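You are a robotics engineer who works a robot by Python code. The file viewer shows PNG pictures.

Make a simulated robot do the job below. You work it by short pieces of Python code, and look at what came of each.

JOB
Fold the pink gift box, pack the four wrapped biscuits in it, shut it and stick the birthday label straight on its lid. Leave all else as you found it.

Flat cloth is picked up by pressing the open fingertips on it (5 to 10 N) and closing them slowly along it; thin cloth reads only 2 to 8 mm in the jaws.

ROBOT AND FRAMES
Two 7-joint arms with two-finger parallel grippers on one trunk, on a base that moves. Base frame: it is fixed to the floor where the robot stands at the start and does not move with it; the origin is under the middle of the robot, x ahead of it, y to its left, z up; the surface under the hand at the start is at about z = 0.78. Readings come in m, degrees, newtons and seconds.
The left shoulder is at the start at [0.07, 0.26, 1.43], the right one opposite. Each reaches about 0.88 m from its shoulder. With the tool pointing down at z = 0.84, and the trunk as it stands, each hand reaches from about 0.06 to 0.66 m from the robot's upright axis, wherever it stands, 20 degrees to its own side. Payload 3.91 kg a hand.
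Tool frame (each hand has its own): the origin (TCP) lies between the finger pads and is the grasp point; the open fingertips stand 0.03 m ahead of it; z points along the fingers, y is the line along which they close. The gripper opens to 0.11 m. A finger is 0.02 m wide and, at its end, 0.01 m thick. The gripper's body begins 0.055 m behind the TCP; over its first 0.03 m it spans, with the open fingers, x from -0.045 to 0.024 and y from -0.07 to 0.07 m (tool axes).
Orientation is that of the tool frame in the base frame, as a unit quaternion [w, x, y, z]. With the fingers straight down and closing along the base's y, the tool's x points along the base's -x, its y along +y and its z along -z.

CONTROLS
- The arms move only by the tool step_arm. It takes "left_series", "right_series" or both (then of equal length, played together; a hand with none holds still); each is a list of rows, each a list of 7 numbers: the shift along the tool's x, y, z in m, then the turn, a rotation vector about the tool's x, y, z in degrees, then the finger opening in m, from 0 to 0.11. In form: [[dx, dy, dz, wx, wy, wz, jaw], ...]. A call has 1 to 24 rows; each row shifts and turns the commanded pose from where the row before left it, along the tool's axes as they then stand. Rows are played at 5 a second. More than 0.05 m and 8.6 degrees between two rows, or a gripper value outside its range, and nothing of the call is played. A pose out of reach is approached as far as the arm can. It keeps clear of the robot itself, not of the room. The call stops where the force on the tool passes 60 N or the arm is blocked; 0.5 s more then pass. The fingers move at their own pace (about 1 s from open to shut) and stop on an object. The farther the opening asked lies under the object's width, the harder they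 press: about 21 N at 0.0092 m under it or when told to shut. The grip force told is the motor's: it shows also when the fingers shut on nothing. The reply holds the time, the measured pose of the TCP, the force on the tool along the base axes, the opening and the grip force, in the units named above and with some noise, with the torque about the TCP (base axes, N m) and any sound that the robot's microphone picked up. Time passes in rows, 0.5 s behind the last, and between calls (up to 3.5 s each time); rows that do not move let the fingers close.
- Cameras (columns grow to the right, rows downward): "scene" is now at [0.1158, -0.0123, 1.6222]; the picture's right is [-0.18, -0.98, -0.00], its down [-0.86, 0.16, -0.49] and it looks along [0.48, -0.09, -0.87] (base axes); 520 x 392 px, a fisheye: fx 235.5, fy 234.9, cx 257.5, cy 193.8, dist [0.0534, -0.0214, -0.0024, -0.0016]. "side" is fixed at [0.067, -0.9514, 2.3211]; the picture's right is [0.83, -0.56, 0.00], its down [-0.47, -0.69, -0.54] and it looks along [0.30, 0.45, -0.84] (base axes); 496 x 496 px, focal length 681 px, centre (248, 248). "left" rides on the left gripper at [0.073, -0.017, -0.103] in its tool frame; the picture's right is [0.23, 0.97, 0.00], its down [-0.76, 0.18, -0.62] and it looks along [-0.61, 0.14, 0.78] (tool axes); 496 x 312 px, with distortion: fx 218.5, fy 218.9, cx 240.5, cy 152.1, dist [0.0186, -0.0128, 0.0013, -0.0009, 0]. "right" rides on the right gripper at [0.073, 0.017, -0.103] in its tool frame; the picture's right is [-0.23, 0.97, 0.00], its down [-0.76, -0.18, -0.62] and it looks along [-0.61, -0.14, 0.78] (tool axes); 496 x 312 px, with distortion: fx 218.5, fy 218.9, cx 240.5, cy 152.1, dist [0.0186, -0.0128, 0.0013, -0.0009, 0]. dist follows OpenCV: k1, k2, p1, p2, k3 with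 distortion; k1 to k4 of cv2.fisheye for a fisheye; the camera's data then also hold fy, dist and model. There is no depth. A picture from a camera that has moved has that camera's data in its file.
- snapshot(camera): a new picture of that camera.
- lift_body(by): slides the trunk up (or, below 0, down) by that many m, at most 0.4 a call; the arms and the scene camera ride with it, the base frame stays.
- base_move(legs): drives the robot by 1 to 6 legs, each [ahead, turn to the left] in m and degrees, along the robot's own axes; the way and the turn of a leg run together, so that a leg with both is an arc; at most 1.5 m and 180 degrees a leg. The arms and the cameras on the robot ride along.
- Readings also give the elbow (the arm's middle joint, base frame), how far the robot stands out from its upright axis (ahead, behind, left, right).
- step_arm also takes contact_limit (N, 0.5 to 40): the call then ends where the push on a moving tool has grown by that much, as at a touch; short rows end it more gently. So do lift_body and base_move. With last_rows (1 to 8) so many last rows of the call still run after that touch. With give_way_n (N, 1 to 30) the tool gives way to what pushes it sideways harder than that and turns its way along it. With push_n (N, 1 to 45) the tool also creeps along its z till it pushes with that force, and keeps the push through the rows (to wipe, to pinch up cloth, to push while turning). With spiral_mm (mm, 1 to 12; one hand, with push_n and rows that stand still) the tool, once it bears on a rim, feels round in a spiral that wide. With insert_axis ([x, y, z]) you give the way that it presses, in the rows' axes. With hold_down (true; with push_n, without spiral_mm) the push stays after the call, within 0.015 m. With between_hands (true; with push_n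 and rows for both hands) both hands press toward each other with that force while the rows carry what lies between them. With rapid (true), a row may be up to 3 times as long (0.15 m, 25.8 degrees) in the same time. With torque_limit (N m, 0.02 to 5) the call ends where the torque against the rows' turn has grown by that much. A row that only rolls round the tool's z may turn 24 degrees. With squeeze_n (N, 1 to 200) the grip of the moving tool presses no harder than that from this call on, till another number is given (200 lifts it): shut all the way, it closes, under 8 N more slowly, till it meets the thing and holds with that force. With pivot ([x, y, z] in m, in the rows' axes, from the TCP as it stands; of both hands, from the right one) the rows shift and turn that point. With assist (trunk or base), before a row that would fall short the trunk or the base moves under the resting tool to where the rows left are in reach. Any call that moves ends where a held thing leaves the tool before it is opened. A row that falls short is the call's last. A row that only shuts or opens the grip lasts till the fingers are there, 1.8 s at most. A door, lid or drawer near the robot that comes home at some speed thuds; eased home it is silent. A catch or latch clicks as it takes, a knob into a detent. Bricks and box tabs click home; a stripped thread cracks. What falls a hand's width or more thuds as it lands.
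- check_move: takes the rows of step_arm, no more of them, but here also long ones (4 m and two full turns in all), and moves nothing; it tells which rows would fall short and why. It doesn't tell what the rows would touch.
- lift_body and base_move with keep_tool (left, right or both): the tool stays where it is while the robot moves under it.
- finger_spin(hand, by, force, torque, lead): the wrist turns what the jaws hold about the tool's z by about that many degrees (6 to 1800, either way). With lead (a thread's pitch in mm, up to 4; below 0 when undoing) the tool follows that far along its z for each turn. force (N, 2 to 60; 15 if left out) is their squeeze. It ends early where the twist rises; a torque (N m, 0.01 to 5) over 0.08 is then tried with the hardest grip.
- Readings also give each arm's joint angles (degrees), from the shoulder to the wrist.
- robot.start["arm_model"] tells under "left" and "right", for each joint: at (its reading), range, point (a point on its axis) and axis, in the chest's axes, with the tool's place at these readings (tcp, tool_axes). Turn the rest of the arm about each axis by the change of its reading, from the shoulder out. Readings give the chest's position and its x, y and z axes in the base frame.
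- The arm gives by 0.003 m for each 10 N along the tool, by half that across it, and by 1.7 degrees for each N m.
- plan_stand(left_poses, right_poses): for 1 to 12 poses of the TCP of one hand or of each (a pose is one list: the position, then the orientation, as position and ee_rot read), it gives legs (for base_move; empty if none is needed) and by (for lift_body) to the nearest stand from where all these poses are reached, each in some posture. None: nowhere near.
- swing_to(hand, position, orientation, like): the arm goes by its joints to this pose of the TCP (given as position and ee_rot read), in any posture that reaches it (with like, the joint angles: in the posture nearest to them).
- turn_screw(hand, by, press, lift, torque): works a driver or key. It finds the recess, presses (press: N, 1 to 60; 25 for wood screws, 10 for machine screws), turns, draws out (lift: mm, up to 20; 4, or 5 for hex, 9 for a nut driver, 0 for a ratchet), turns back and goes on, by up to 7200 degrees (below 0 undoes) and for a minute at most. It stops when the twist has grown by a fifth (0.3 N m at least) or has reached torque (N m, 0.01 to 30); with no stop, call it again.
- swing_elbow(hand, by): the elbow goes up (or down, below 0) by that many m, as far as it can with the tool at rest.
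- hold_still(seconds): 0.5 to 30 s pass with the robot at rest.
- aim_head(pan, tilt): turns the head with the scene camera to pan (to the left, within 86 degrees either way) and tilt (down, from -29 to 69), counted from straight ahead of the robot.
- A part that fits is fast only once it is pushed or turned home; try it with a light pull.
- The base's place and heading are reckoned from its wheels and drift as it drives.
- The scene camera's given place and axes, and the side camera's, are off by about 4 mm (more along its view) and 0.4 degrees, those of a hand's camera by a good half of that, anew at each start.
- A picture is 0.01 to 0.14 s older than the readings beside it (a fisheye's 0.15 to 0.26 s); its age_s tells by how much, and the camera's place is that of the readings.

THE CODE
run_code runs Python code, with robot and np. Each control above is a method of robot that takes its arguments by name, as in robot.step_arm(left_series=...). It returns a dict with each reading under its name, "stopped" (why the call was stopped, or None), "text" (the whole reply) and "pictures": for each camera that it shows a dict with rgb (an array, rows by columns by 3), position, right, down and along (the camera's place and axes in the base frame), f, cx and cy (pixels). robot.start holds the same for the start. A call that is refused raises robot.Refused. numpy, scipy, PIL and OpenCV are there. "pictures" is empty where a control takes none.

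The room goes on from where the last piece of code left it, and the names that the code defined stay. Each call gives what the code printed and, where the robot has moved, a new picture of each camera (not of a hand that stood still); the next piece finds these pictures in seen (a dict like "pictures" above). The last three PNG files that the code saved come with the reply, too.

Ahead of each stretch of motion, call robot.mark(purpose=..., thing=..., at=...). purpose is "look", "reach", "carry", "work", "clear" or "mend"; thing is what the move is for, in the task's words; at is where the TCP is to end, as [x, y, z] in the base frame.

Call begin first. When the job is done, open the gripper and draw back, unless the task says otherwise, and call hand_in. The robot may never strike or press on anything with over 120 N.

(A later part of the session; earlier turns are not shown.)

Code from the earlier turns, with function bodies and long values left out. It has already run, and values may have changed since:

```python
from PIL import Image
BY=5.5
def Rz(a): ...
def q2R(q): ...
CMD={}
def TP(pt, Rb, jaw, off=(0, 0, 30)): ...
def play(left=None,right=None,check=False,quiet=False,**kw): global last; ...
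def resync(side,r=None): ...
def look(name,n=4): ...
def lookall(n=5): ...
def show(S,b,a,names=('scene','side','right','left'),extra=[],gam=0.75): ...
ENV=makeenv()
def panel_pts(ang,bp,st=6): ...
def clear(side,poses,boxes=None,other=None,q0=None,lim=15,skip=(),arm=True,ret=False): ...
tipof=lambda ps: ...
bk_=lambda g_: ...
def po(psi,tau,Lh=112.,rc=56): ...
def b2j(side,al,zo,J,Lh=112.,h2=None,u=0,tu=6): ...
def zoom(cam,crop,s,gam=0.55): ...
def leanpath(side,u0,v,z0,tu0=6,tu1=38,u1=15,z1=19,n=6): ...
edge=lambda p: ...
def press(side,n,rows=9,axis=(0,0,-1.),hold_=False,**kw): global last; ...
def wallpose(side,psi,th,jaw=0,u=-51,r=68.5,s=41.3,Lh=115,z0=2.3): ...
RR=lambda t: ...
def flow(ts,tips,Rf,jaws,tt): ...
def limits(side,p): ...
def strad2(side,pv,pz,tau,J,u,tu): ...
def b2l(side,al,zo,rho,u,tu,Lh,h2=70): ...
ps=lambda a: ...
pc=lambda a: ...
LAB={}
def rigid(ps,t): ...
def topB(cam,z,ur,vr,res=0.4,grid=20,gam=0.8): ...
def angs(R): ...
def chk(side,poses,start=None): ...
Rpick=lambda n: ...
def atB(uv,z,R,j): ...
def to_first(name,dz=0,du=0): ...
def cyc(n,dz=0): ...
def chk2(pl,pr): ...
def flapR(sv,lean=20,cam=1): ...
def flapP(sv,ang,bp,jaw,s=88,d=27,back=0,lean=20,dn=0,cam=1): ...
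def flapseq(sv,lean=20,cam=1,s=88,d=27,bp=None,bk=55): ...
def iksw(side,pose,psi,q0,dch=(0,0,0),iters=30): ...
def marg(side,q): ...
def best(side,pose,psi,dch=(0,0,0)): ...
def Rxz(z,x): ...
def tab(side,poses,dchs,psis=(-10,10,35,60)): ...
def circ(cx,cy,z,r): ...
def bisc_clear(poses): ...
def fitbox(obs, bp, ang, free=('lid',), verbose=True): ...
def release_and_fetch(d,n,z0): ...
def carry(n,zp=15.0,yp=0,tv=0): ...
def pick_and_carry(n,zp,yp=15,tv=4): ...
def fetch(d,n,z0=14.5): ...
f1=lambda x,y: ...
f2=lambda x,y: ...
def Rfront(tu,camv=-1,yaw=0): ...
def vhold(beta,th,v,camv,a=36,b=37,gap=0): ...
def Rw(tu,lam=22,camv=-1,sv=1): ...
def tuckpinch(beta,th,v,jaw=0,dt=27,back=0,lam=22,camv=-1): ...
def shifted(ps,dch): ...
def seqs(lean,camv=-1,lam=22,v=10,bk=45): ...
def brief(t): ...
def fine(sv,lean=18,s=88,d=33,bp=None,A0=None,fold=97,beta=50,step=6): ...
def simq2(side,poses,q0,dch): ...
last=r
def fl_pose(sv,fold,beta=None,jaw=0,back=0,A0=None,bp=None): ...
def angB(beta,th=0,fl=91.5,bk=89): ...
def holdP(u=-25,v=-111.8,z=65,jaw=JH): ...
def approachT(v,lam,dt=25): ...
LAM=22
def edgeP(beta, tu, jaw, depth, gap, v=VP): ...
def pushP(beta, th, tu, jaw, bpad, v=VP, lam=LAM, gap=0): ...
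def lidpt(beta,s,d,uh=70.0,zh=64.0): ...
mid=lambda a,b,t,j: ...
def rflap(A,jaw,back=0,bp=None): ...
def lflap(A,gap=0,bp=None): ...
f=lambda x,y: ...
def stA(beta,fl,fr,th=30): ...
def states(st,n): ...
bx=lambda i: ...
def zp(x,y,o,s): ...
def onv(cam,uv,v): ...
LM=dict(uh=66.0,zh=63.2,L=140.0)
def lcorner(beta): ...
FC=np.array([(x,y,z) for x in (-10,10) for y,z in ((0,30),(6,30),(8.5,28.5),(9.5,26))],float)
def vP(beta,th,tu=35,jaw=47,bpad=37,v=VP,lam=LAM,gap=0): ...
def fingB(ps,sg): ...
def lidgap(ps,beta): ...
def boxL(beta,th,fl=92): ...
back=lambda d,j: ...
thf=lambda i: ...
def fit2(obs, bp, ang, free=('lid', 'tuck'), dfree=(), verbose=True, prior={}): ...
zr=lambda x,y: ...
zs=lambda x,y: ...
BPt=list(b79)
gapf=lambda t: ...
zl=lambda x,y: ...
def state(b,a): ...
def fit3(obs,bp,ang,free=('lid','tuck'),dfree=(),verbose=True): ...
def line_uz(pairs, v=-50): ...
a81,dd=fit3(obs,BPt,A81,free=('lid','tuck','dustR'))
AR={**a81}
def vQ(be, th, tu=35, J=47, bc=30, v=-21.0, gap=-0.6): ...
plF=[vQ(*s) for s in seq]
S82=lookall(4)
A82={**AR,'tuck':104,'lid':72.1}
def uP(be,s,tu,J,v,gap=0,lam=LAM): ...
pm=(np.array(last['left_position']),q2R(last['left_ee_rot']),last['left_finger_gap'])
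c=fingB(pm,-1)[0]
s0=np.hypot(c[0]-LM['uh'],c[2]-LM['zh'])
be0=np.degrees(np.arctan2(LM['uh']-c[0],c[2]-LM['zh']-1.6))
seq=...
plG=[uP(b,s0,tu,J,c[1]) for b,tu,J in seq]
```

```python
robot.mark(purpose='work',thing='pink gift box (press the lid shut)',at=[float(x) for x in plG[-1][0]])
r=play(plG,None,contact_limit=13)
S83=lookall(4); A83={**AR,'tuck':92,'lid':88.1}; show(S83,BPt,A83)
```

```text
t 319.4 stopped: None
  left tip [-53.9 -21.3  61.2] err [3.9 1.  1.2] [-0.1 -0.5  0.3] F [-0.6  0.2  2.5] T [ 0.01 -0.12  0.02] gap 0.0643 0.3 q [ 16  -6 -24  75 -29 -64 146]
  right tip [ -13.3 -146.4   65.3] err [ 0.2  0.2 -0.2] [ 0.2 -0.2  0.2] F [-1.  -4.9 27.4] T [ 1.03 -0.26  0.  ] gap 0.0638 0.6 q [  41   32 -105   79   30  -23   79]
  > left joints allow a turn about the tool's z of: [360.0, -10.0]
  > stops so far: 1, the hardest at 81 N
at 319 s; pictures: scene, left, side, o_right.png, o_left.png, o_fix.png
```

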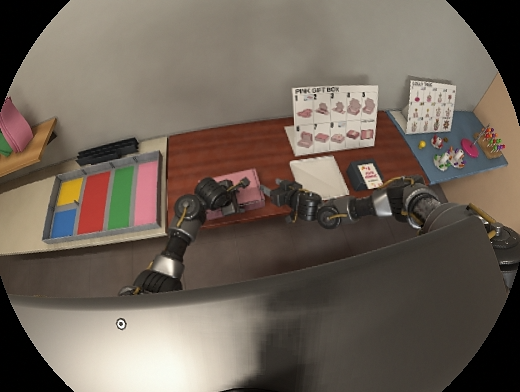

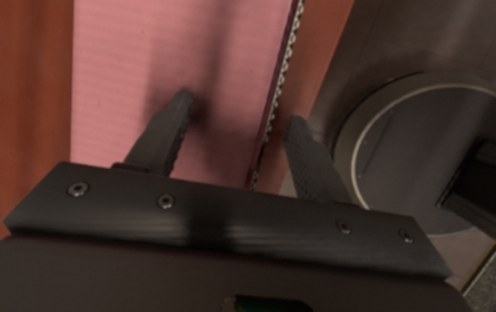

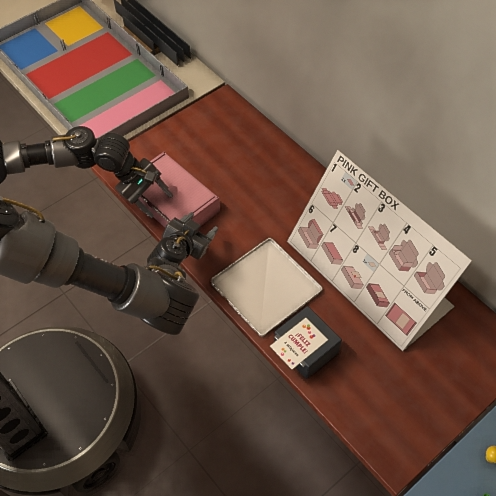

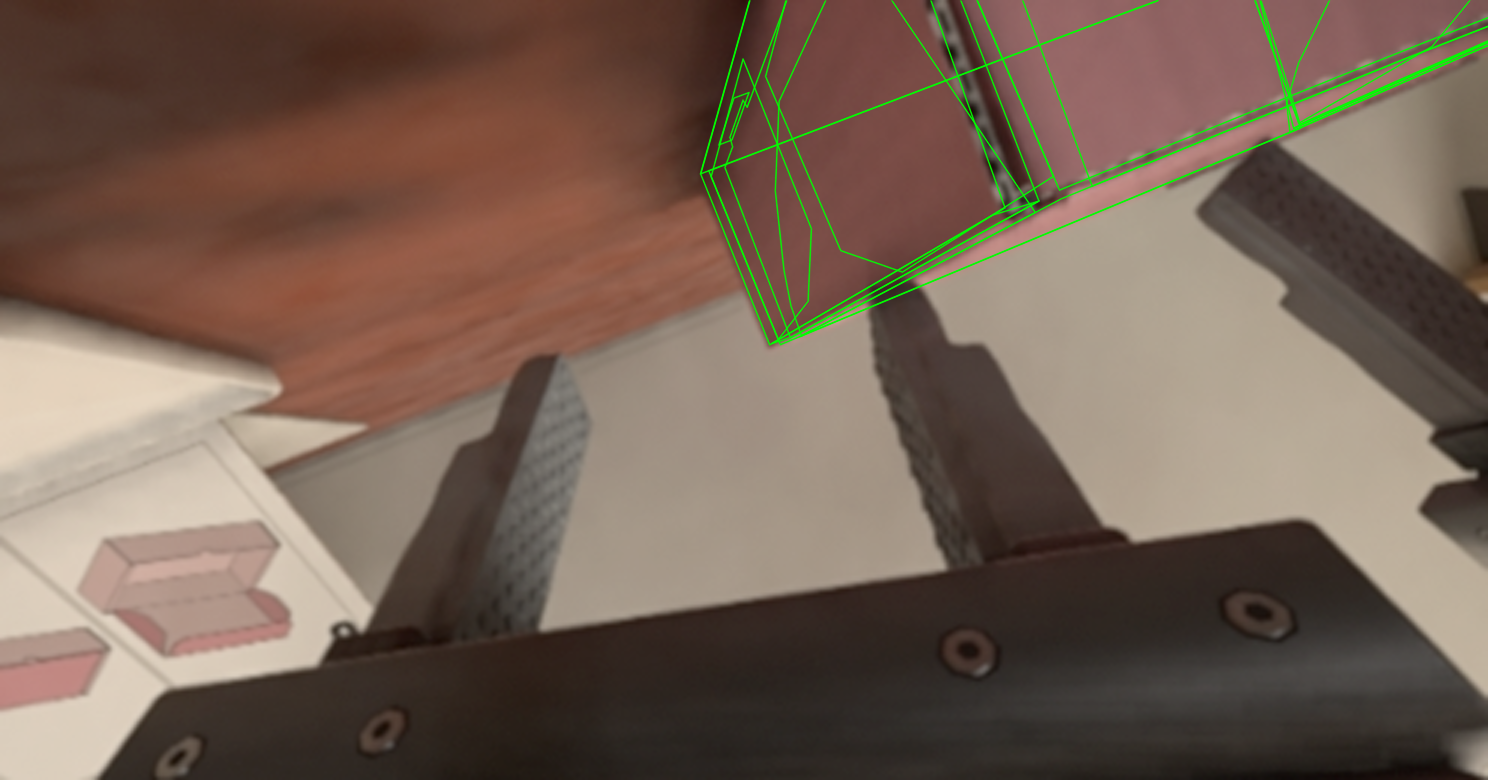

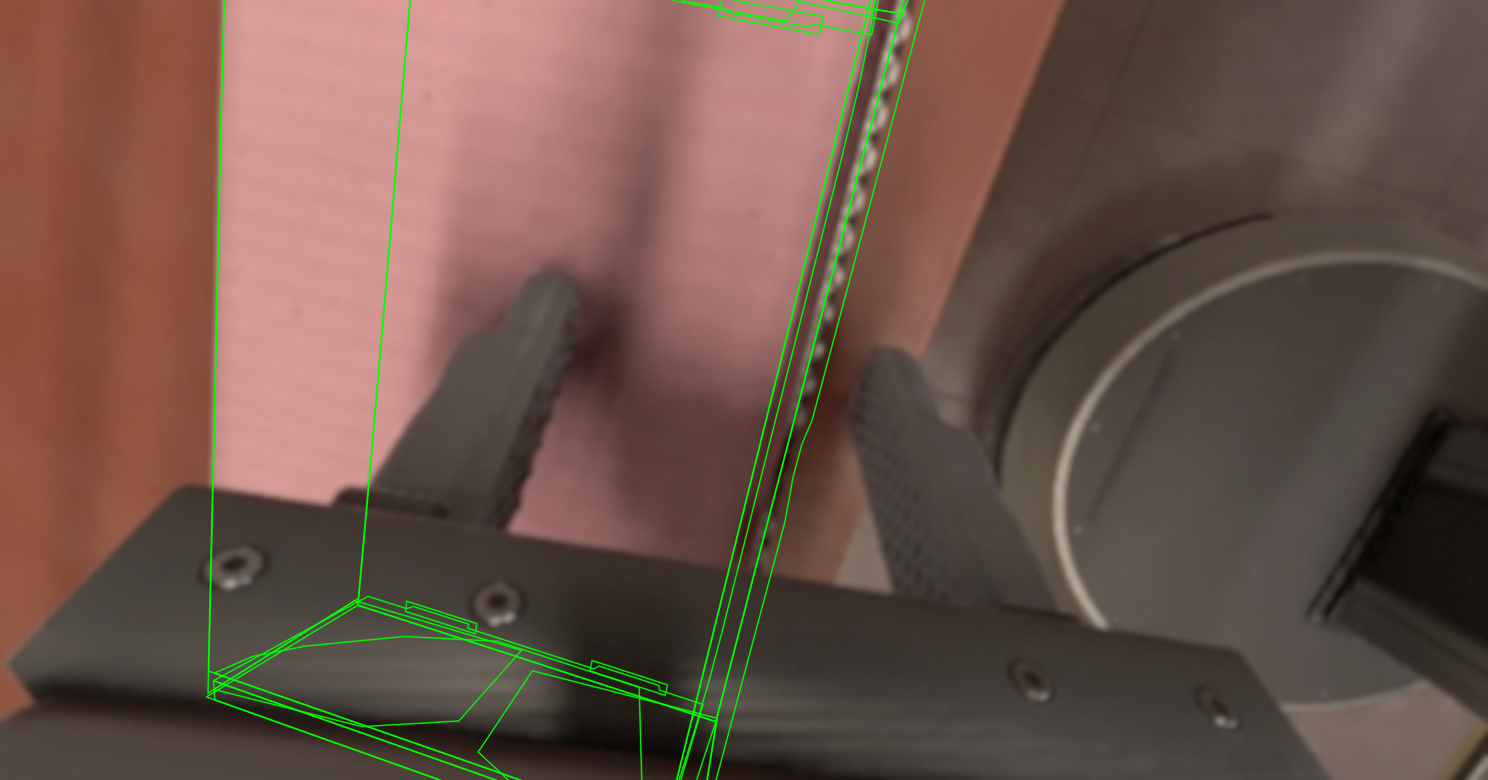

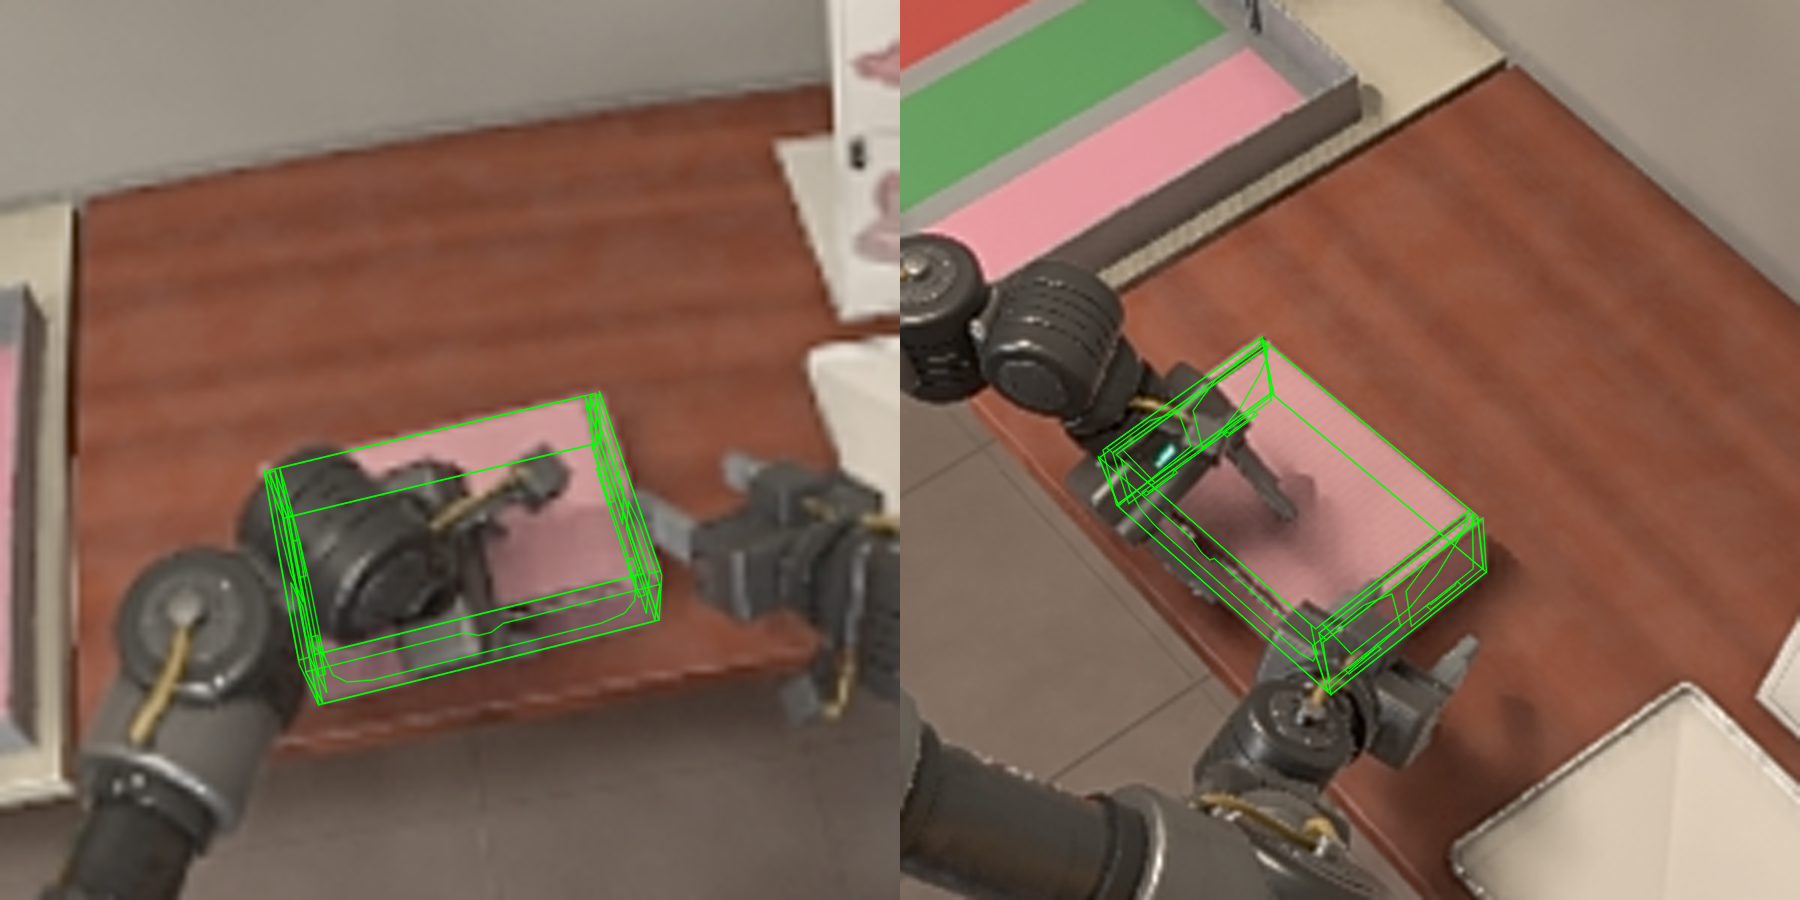

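```python
resync('left')
p,R,j=CMD['left']
plH=[(p-np.array([0,0,d/1000]),R,j) for d in (1.2,2.4,3.6,4.8,6.0)]
plH+= [plH[-1]]*3
robot.mark(purpose='work',thing='pink gift box (press the lid home)',at=[float(x) for x in plH[-1][0]])
r=play(plH,None,contact_limit=9)
print(r['text'])
S84=lookall(4)
Image.fromarray(zoom(S84['right'],(220,0,496,160),5.5,0.5)).save('z1.png')
Image.fromarray(zoom(S84['left'],(40,0,380,210),4.4,0.7)).save('z2.png')
```

```text
t 321.2 stopped: None
  left tip [-55.9 -21.3  56.4] err [-2.2  0.   1.1] [-0.1 -0.9  0.3] F [-1.   2.2  7.9] T [ 0.02 -0.3   0.1 ] gap 0.0644 1.4 q [ 16  -6 -25  74 -28 -63 145]
  right tip [ -13.3 -146.4   65.4] err [ 0.2  0.3 -0.1] [ 0.1 -0.2  0. ] F [-0.7 -5.1 24.9] T [ 0.99 -0.24 -0.05] gap 0.0636 0.0 q [  41   32 -105   79   30  -24   79]
  > left joints allow a turn about the tool's z of: [360.0, -10.0]
  > stops so far: 1, the hardest at 81 N
t: 321.2
left_position: [0.4729, 0.0993, 0.863]
left_ee_rot: [0.009, 0.732, -0.638, 0.238]
left_wrist_force: [-1.4, 2.0, 7.9]
left_mean force: [-1.16, 1.91, 8.09]
left_ft_torque: [0.08, -0.29, 0.1]
left_finger_gap: 0.0644
left_finger_force: 1.4
left_joint angles: [15.5, -5.6, -24.6, 74.5, -27.9, -62.7, 145.2]
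left_elbow: [0.1401, 0.2915, 1.0596]
right_position: [0.5265, -0.0392, 0.8603]
right_ee_rot: [0.462, -0.148, 0.852, 0.197]
right_wrist_force: [0.3, -5.1, 24.9]
right_mean force: [-0.09, -4.88, 25.64]
right_still pressing with: 26
right_ft_torque: [1.02, -0.05, -0.05]
right_finger_gap: 0.0636
right_finger_force: 0.0
right_joint angles: [40.6, 31.5, -105.2, 78.7, 30.3, -23.5, 79.0]
right_elbow: [0.2951, -0.337, 1.1499]
left joints allow a turn about the tool's z of: [360.0, -10.0]
trunk travel left (down, up): [-0.921, 0.019]
robot x, y, heading: [-0.0352, 0.0646, 6.4]
stands out: [0.589, 0.284, 0.323, 0.511]
chest position: [-0.0391, 0.0613, 1.4114]
chest axes: [[0.9944, 0.1061, 0.0034], [-0.1061, 0.9944, 0.0], [-0.0034, -0.0004, 1.0]]
head pan, tilt: [-10.4, 60.6]
stops so far: 1, the hardest at 81 N
at 321 s; pictures: scene, left, side, z1.png, z2.png
```

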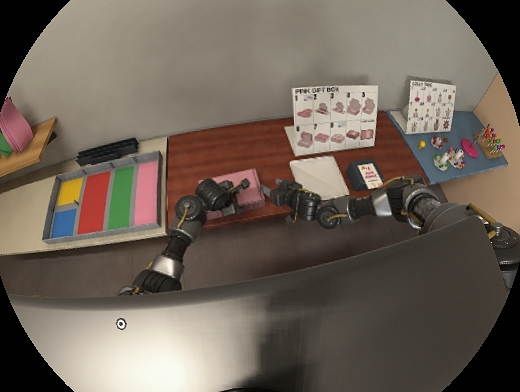

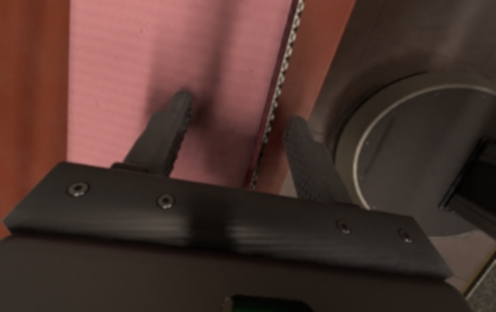

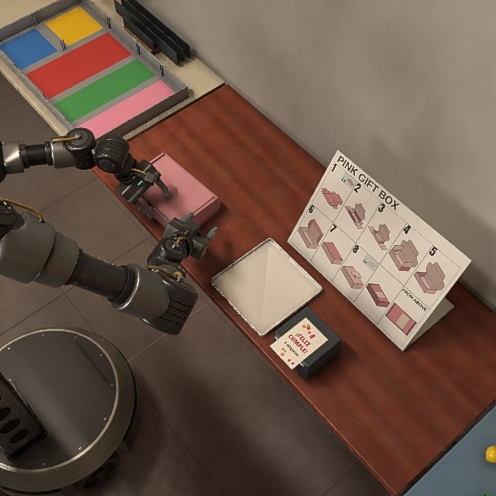

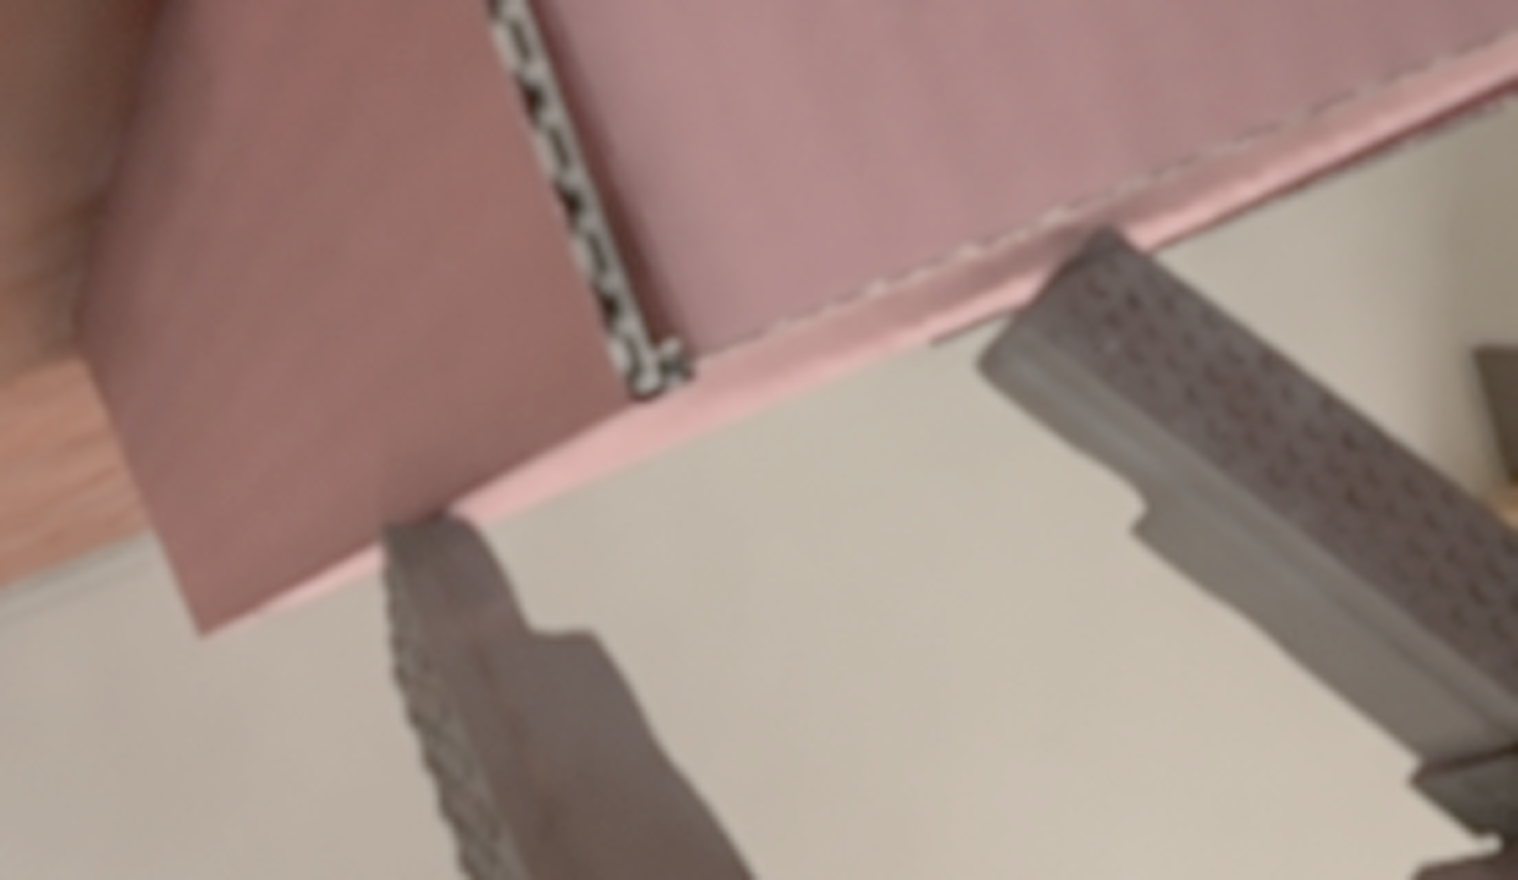

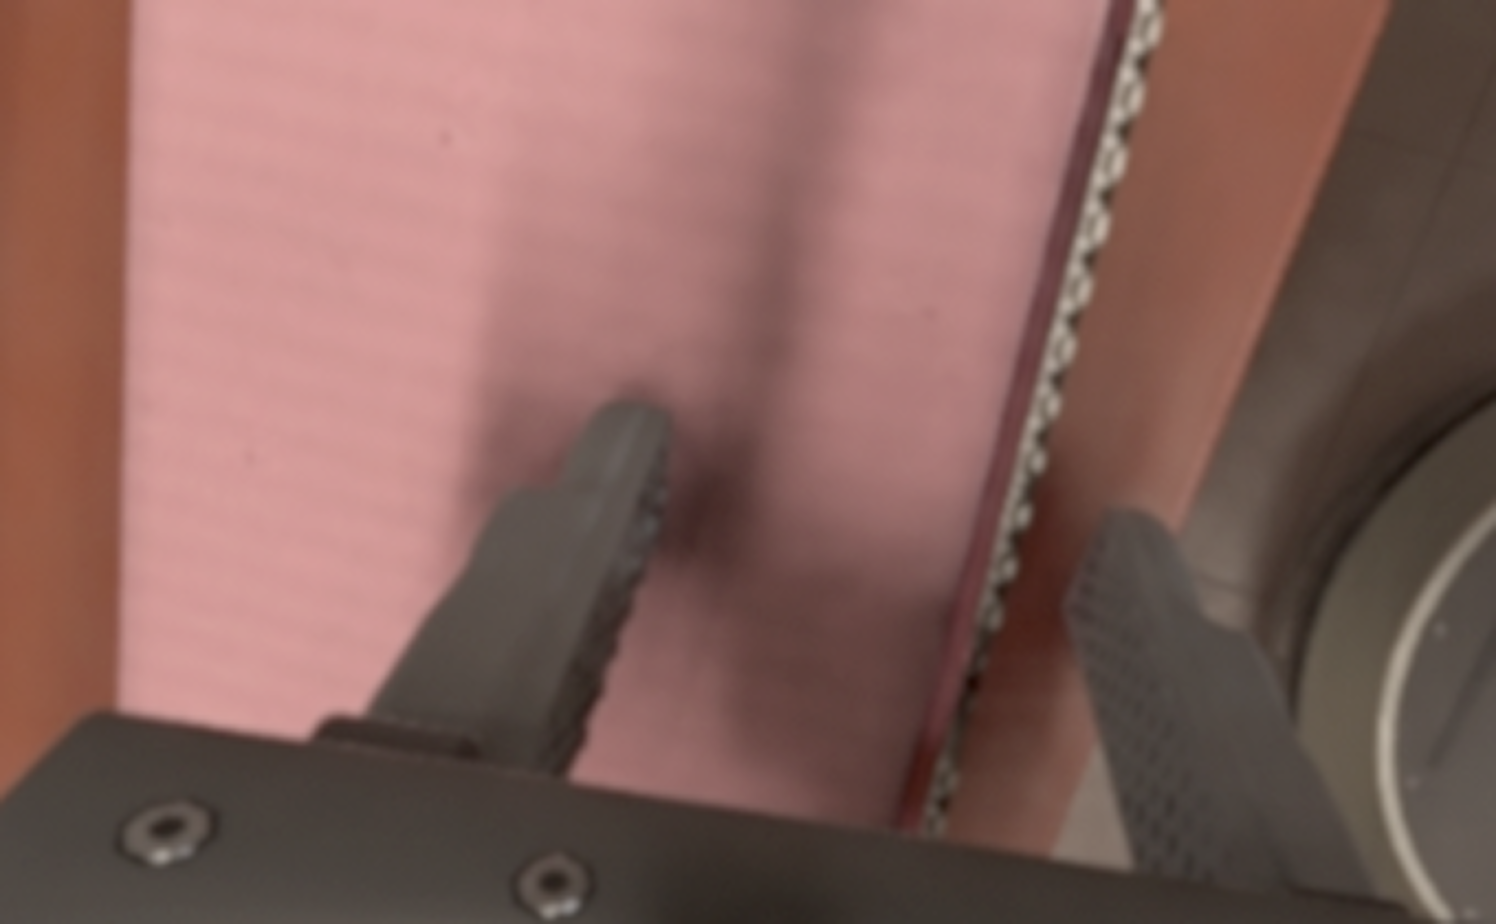

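```python
p,R,j=CMD['left']
plI=[(p+Rz(BY)@np.array([-d*0.15,0,d])/1000,R,j) for d in (3,7,11,15,19)]
robot.mark(purpose='clear',thing='pink gift box (ease off the lid)',at=[float(x) for x in plI[-1][0]])
r=play(plI,None)
S85=lookall(4)
Image.fromarray(zoom(S85['right'],(220,0,496,160),5.5,0.5)).save('z1.png')
Image.fromarray(zoom(S85['left'],(40,0,380,210),4.4,0.7)).save('z2.png')
```

```text
t 323.4 stopped: None
  left tip [-55.8 -21.4  70.8] err [ 1.  -0.1 -3.4] [-0.1 -0.3  0.3] F [ 1.3 -0.5  0.3] T [-0.   -0.01 -0.01] gap 0.064 0.0 q [ 15  -7 -22  77 -31 -66 146]
  right tip [ -13.2 -146.4   65.3] err [ 0.3  0.1 -0.2] [ 0.3 -0.1  0.3] F [-2.9 -5.4 25.8] T [ 1.06 -0.23  0.05] gap 0.0637 0.8 q [  41   32 -105   79   30  -23   79]
  > left joints allow a turn about the tool's z of: [360.0, -10.0]
  > stops so far: 1, the hardest at 81 N
at 323 s; pictures: scene, left, side, z1.png, z2.png
```

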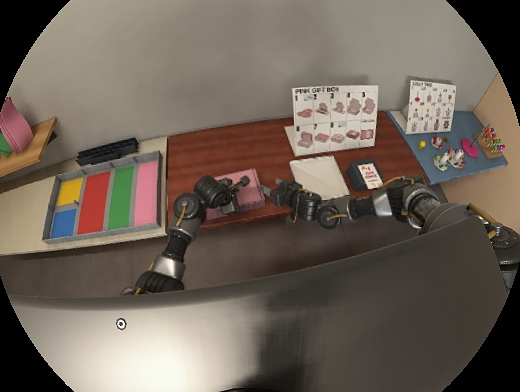

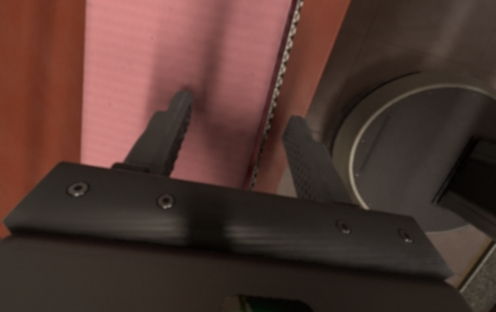

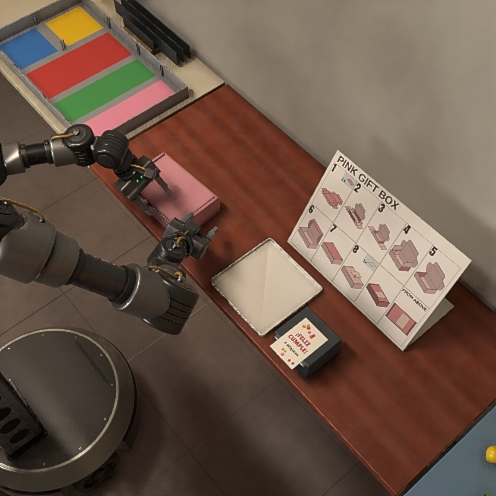

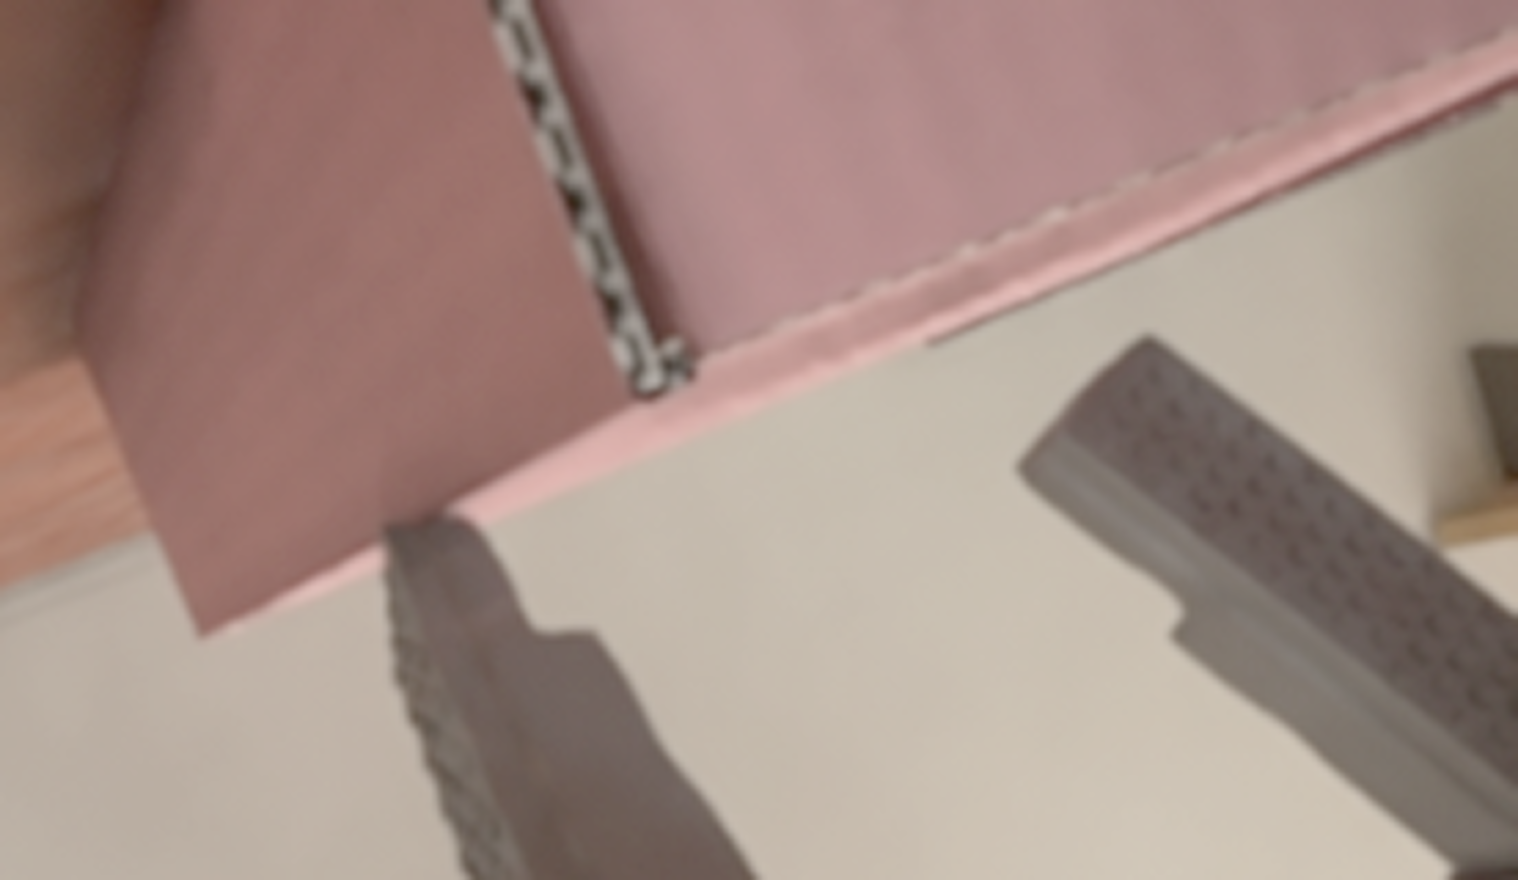

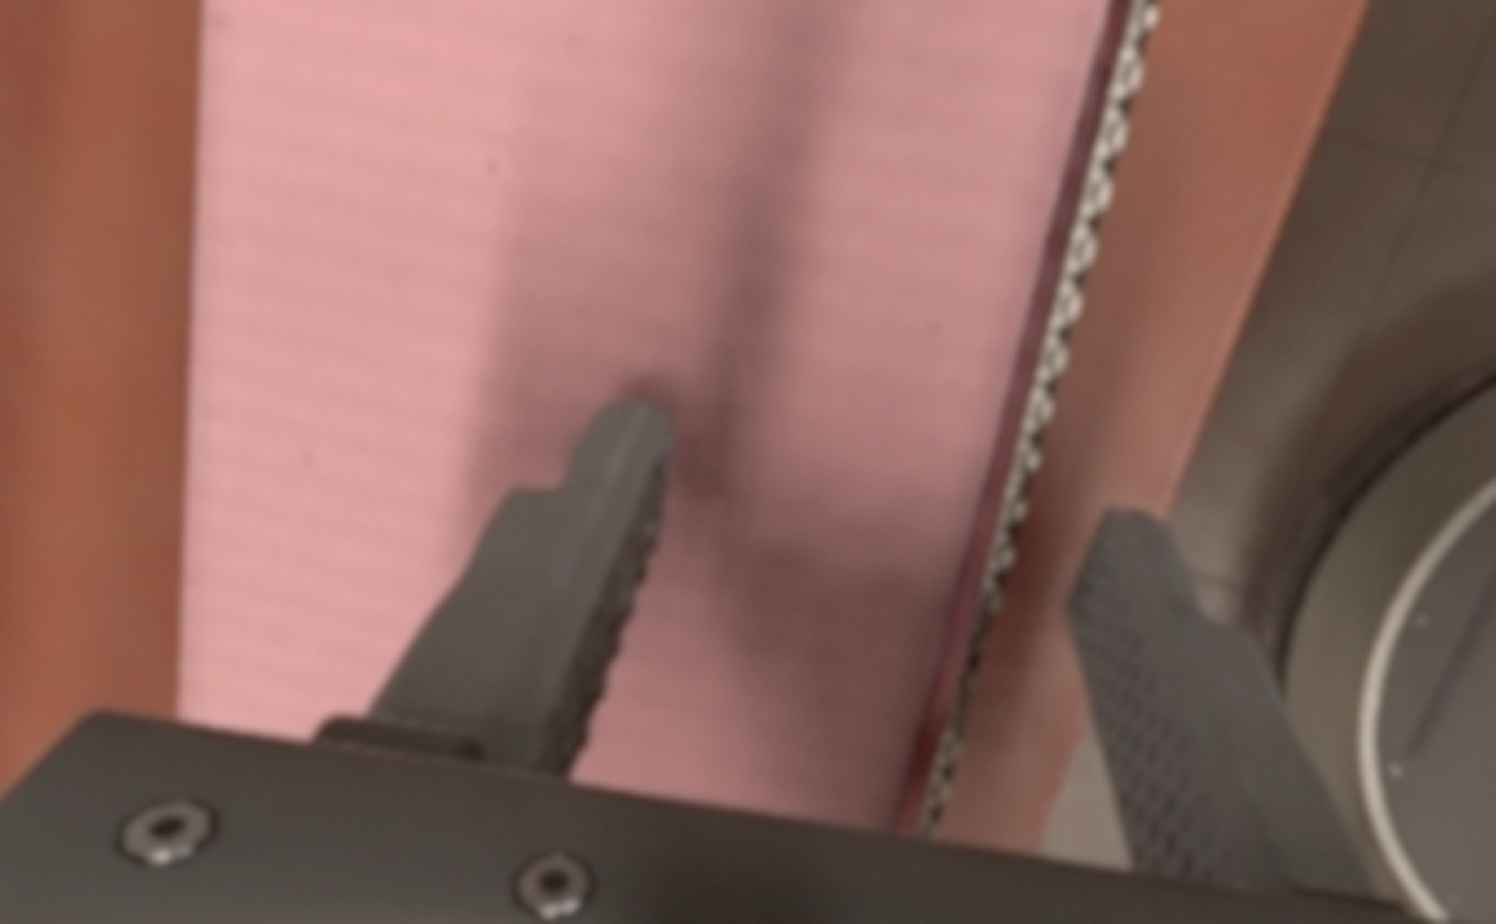

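```python
Sd=look('side',12); Sc=look('scene',12)
Image.fromarray(zoom(Sd,(255,290,365,390),13,0.7)).save('z1.png')
Image.fromarray(zoom(Sd,(330,245,450,355),12,1.0)).save('z2.png')
Image.fromarray(zoom(Sc,(325,135,405,205),18,0.7)).save('z3.png')
print(LAB); print({k:(np.round(v.min(0),3),np.round(v.max(0),3)) for k,v in ENV.items()})
```

```text
{'nl': array([ 0.48504078, -0.41654392,  0.85175168]), 'nr': array([ 0.49331882, -0.49302706,  0.85279358]), 'fr': array([ 0.60758377, -0.48087647,  0.85557683]), 'fl': array([ 0.59910058, -0.40416348,  0.85273652])}
{'table': (array([ 0.369, -0.756,  0.78 ]), array([1.024, 0.787, 0.78 ])), 'tray': (array([ 0.481, -0.35 ,  0.792]), array([ 0.715, -0.122,  0.792])), 'card': (array([ 0.724, -0.586,  0.78 ]), array([ 0.919, -0.151,  1.037])), 'block': (array([ 0.508, -0.512,  0.82 ]), array([ 0.634, -0.374,  0.856])), 'grey': (array([0.393, 0.413, 0.832]), array([0.775, 0.774, 0.832])), 'wall': (array([ 0.892, -0.507,  0.78 ]), array([1.008, 0.688, 1.38 ]))}
at 323 s; pictures: z1.png, z2.png, z3.png
```

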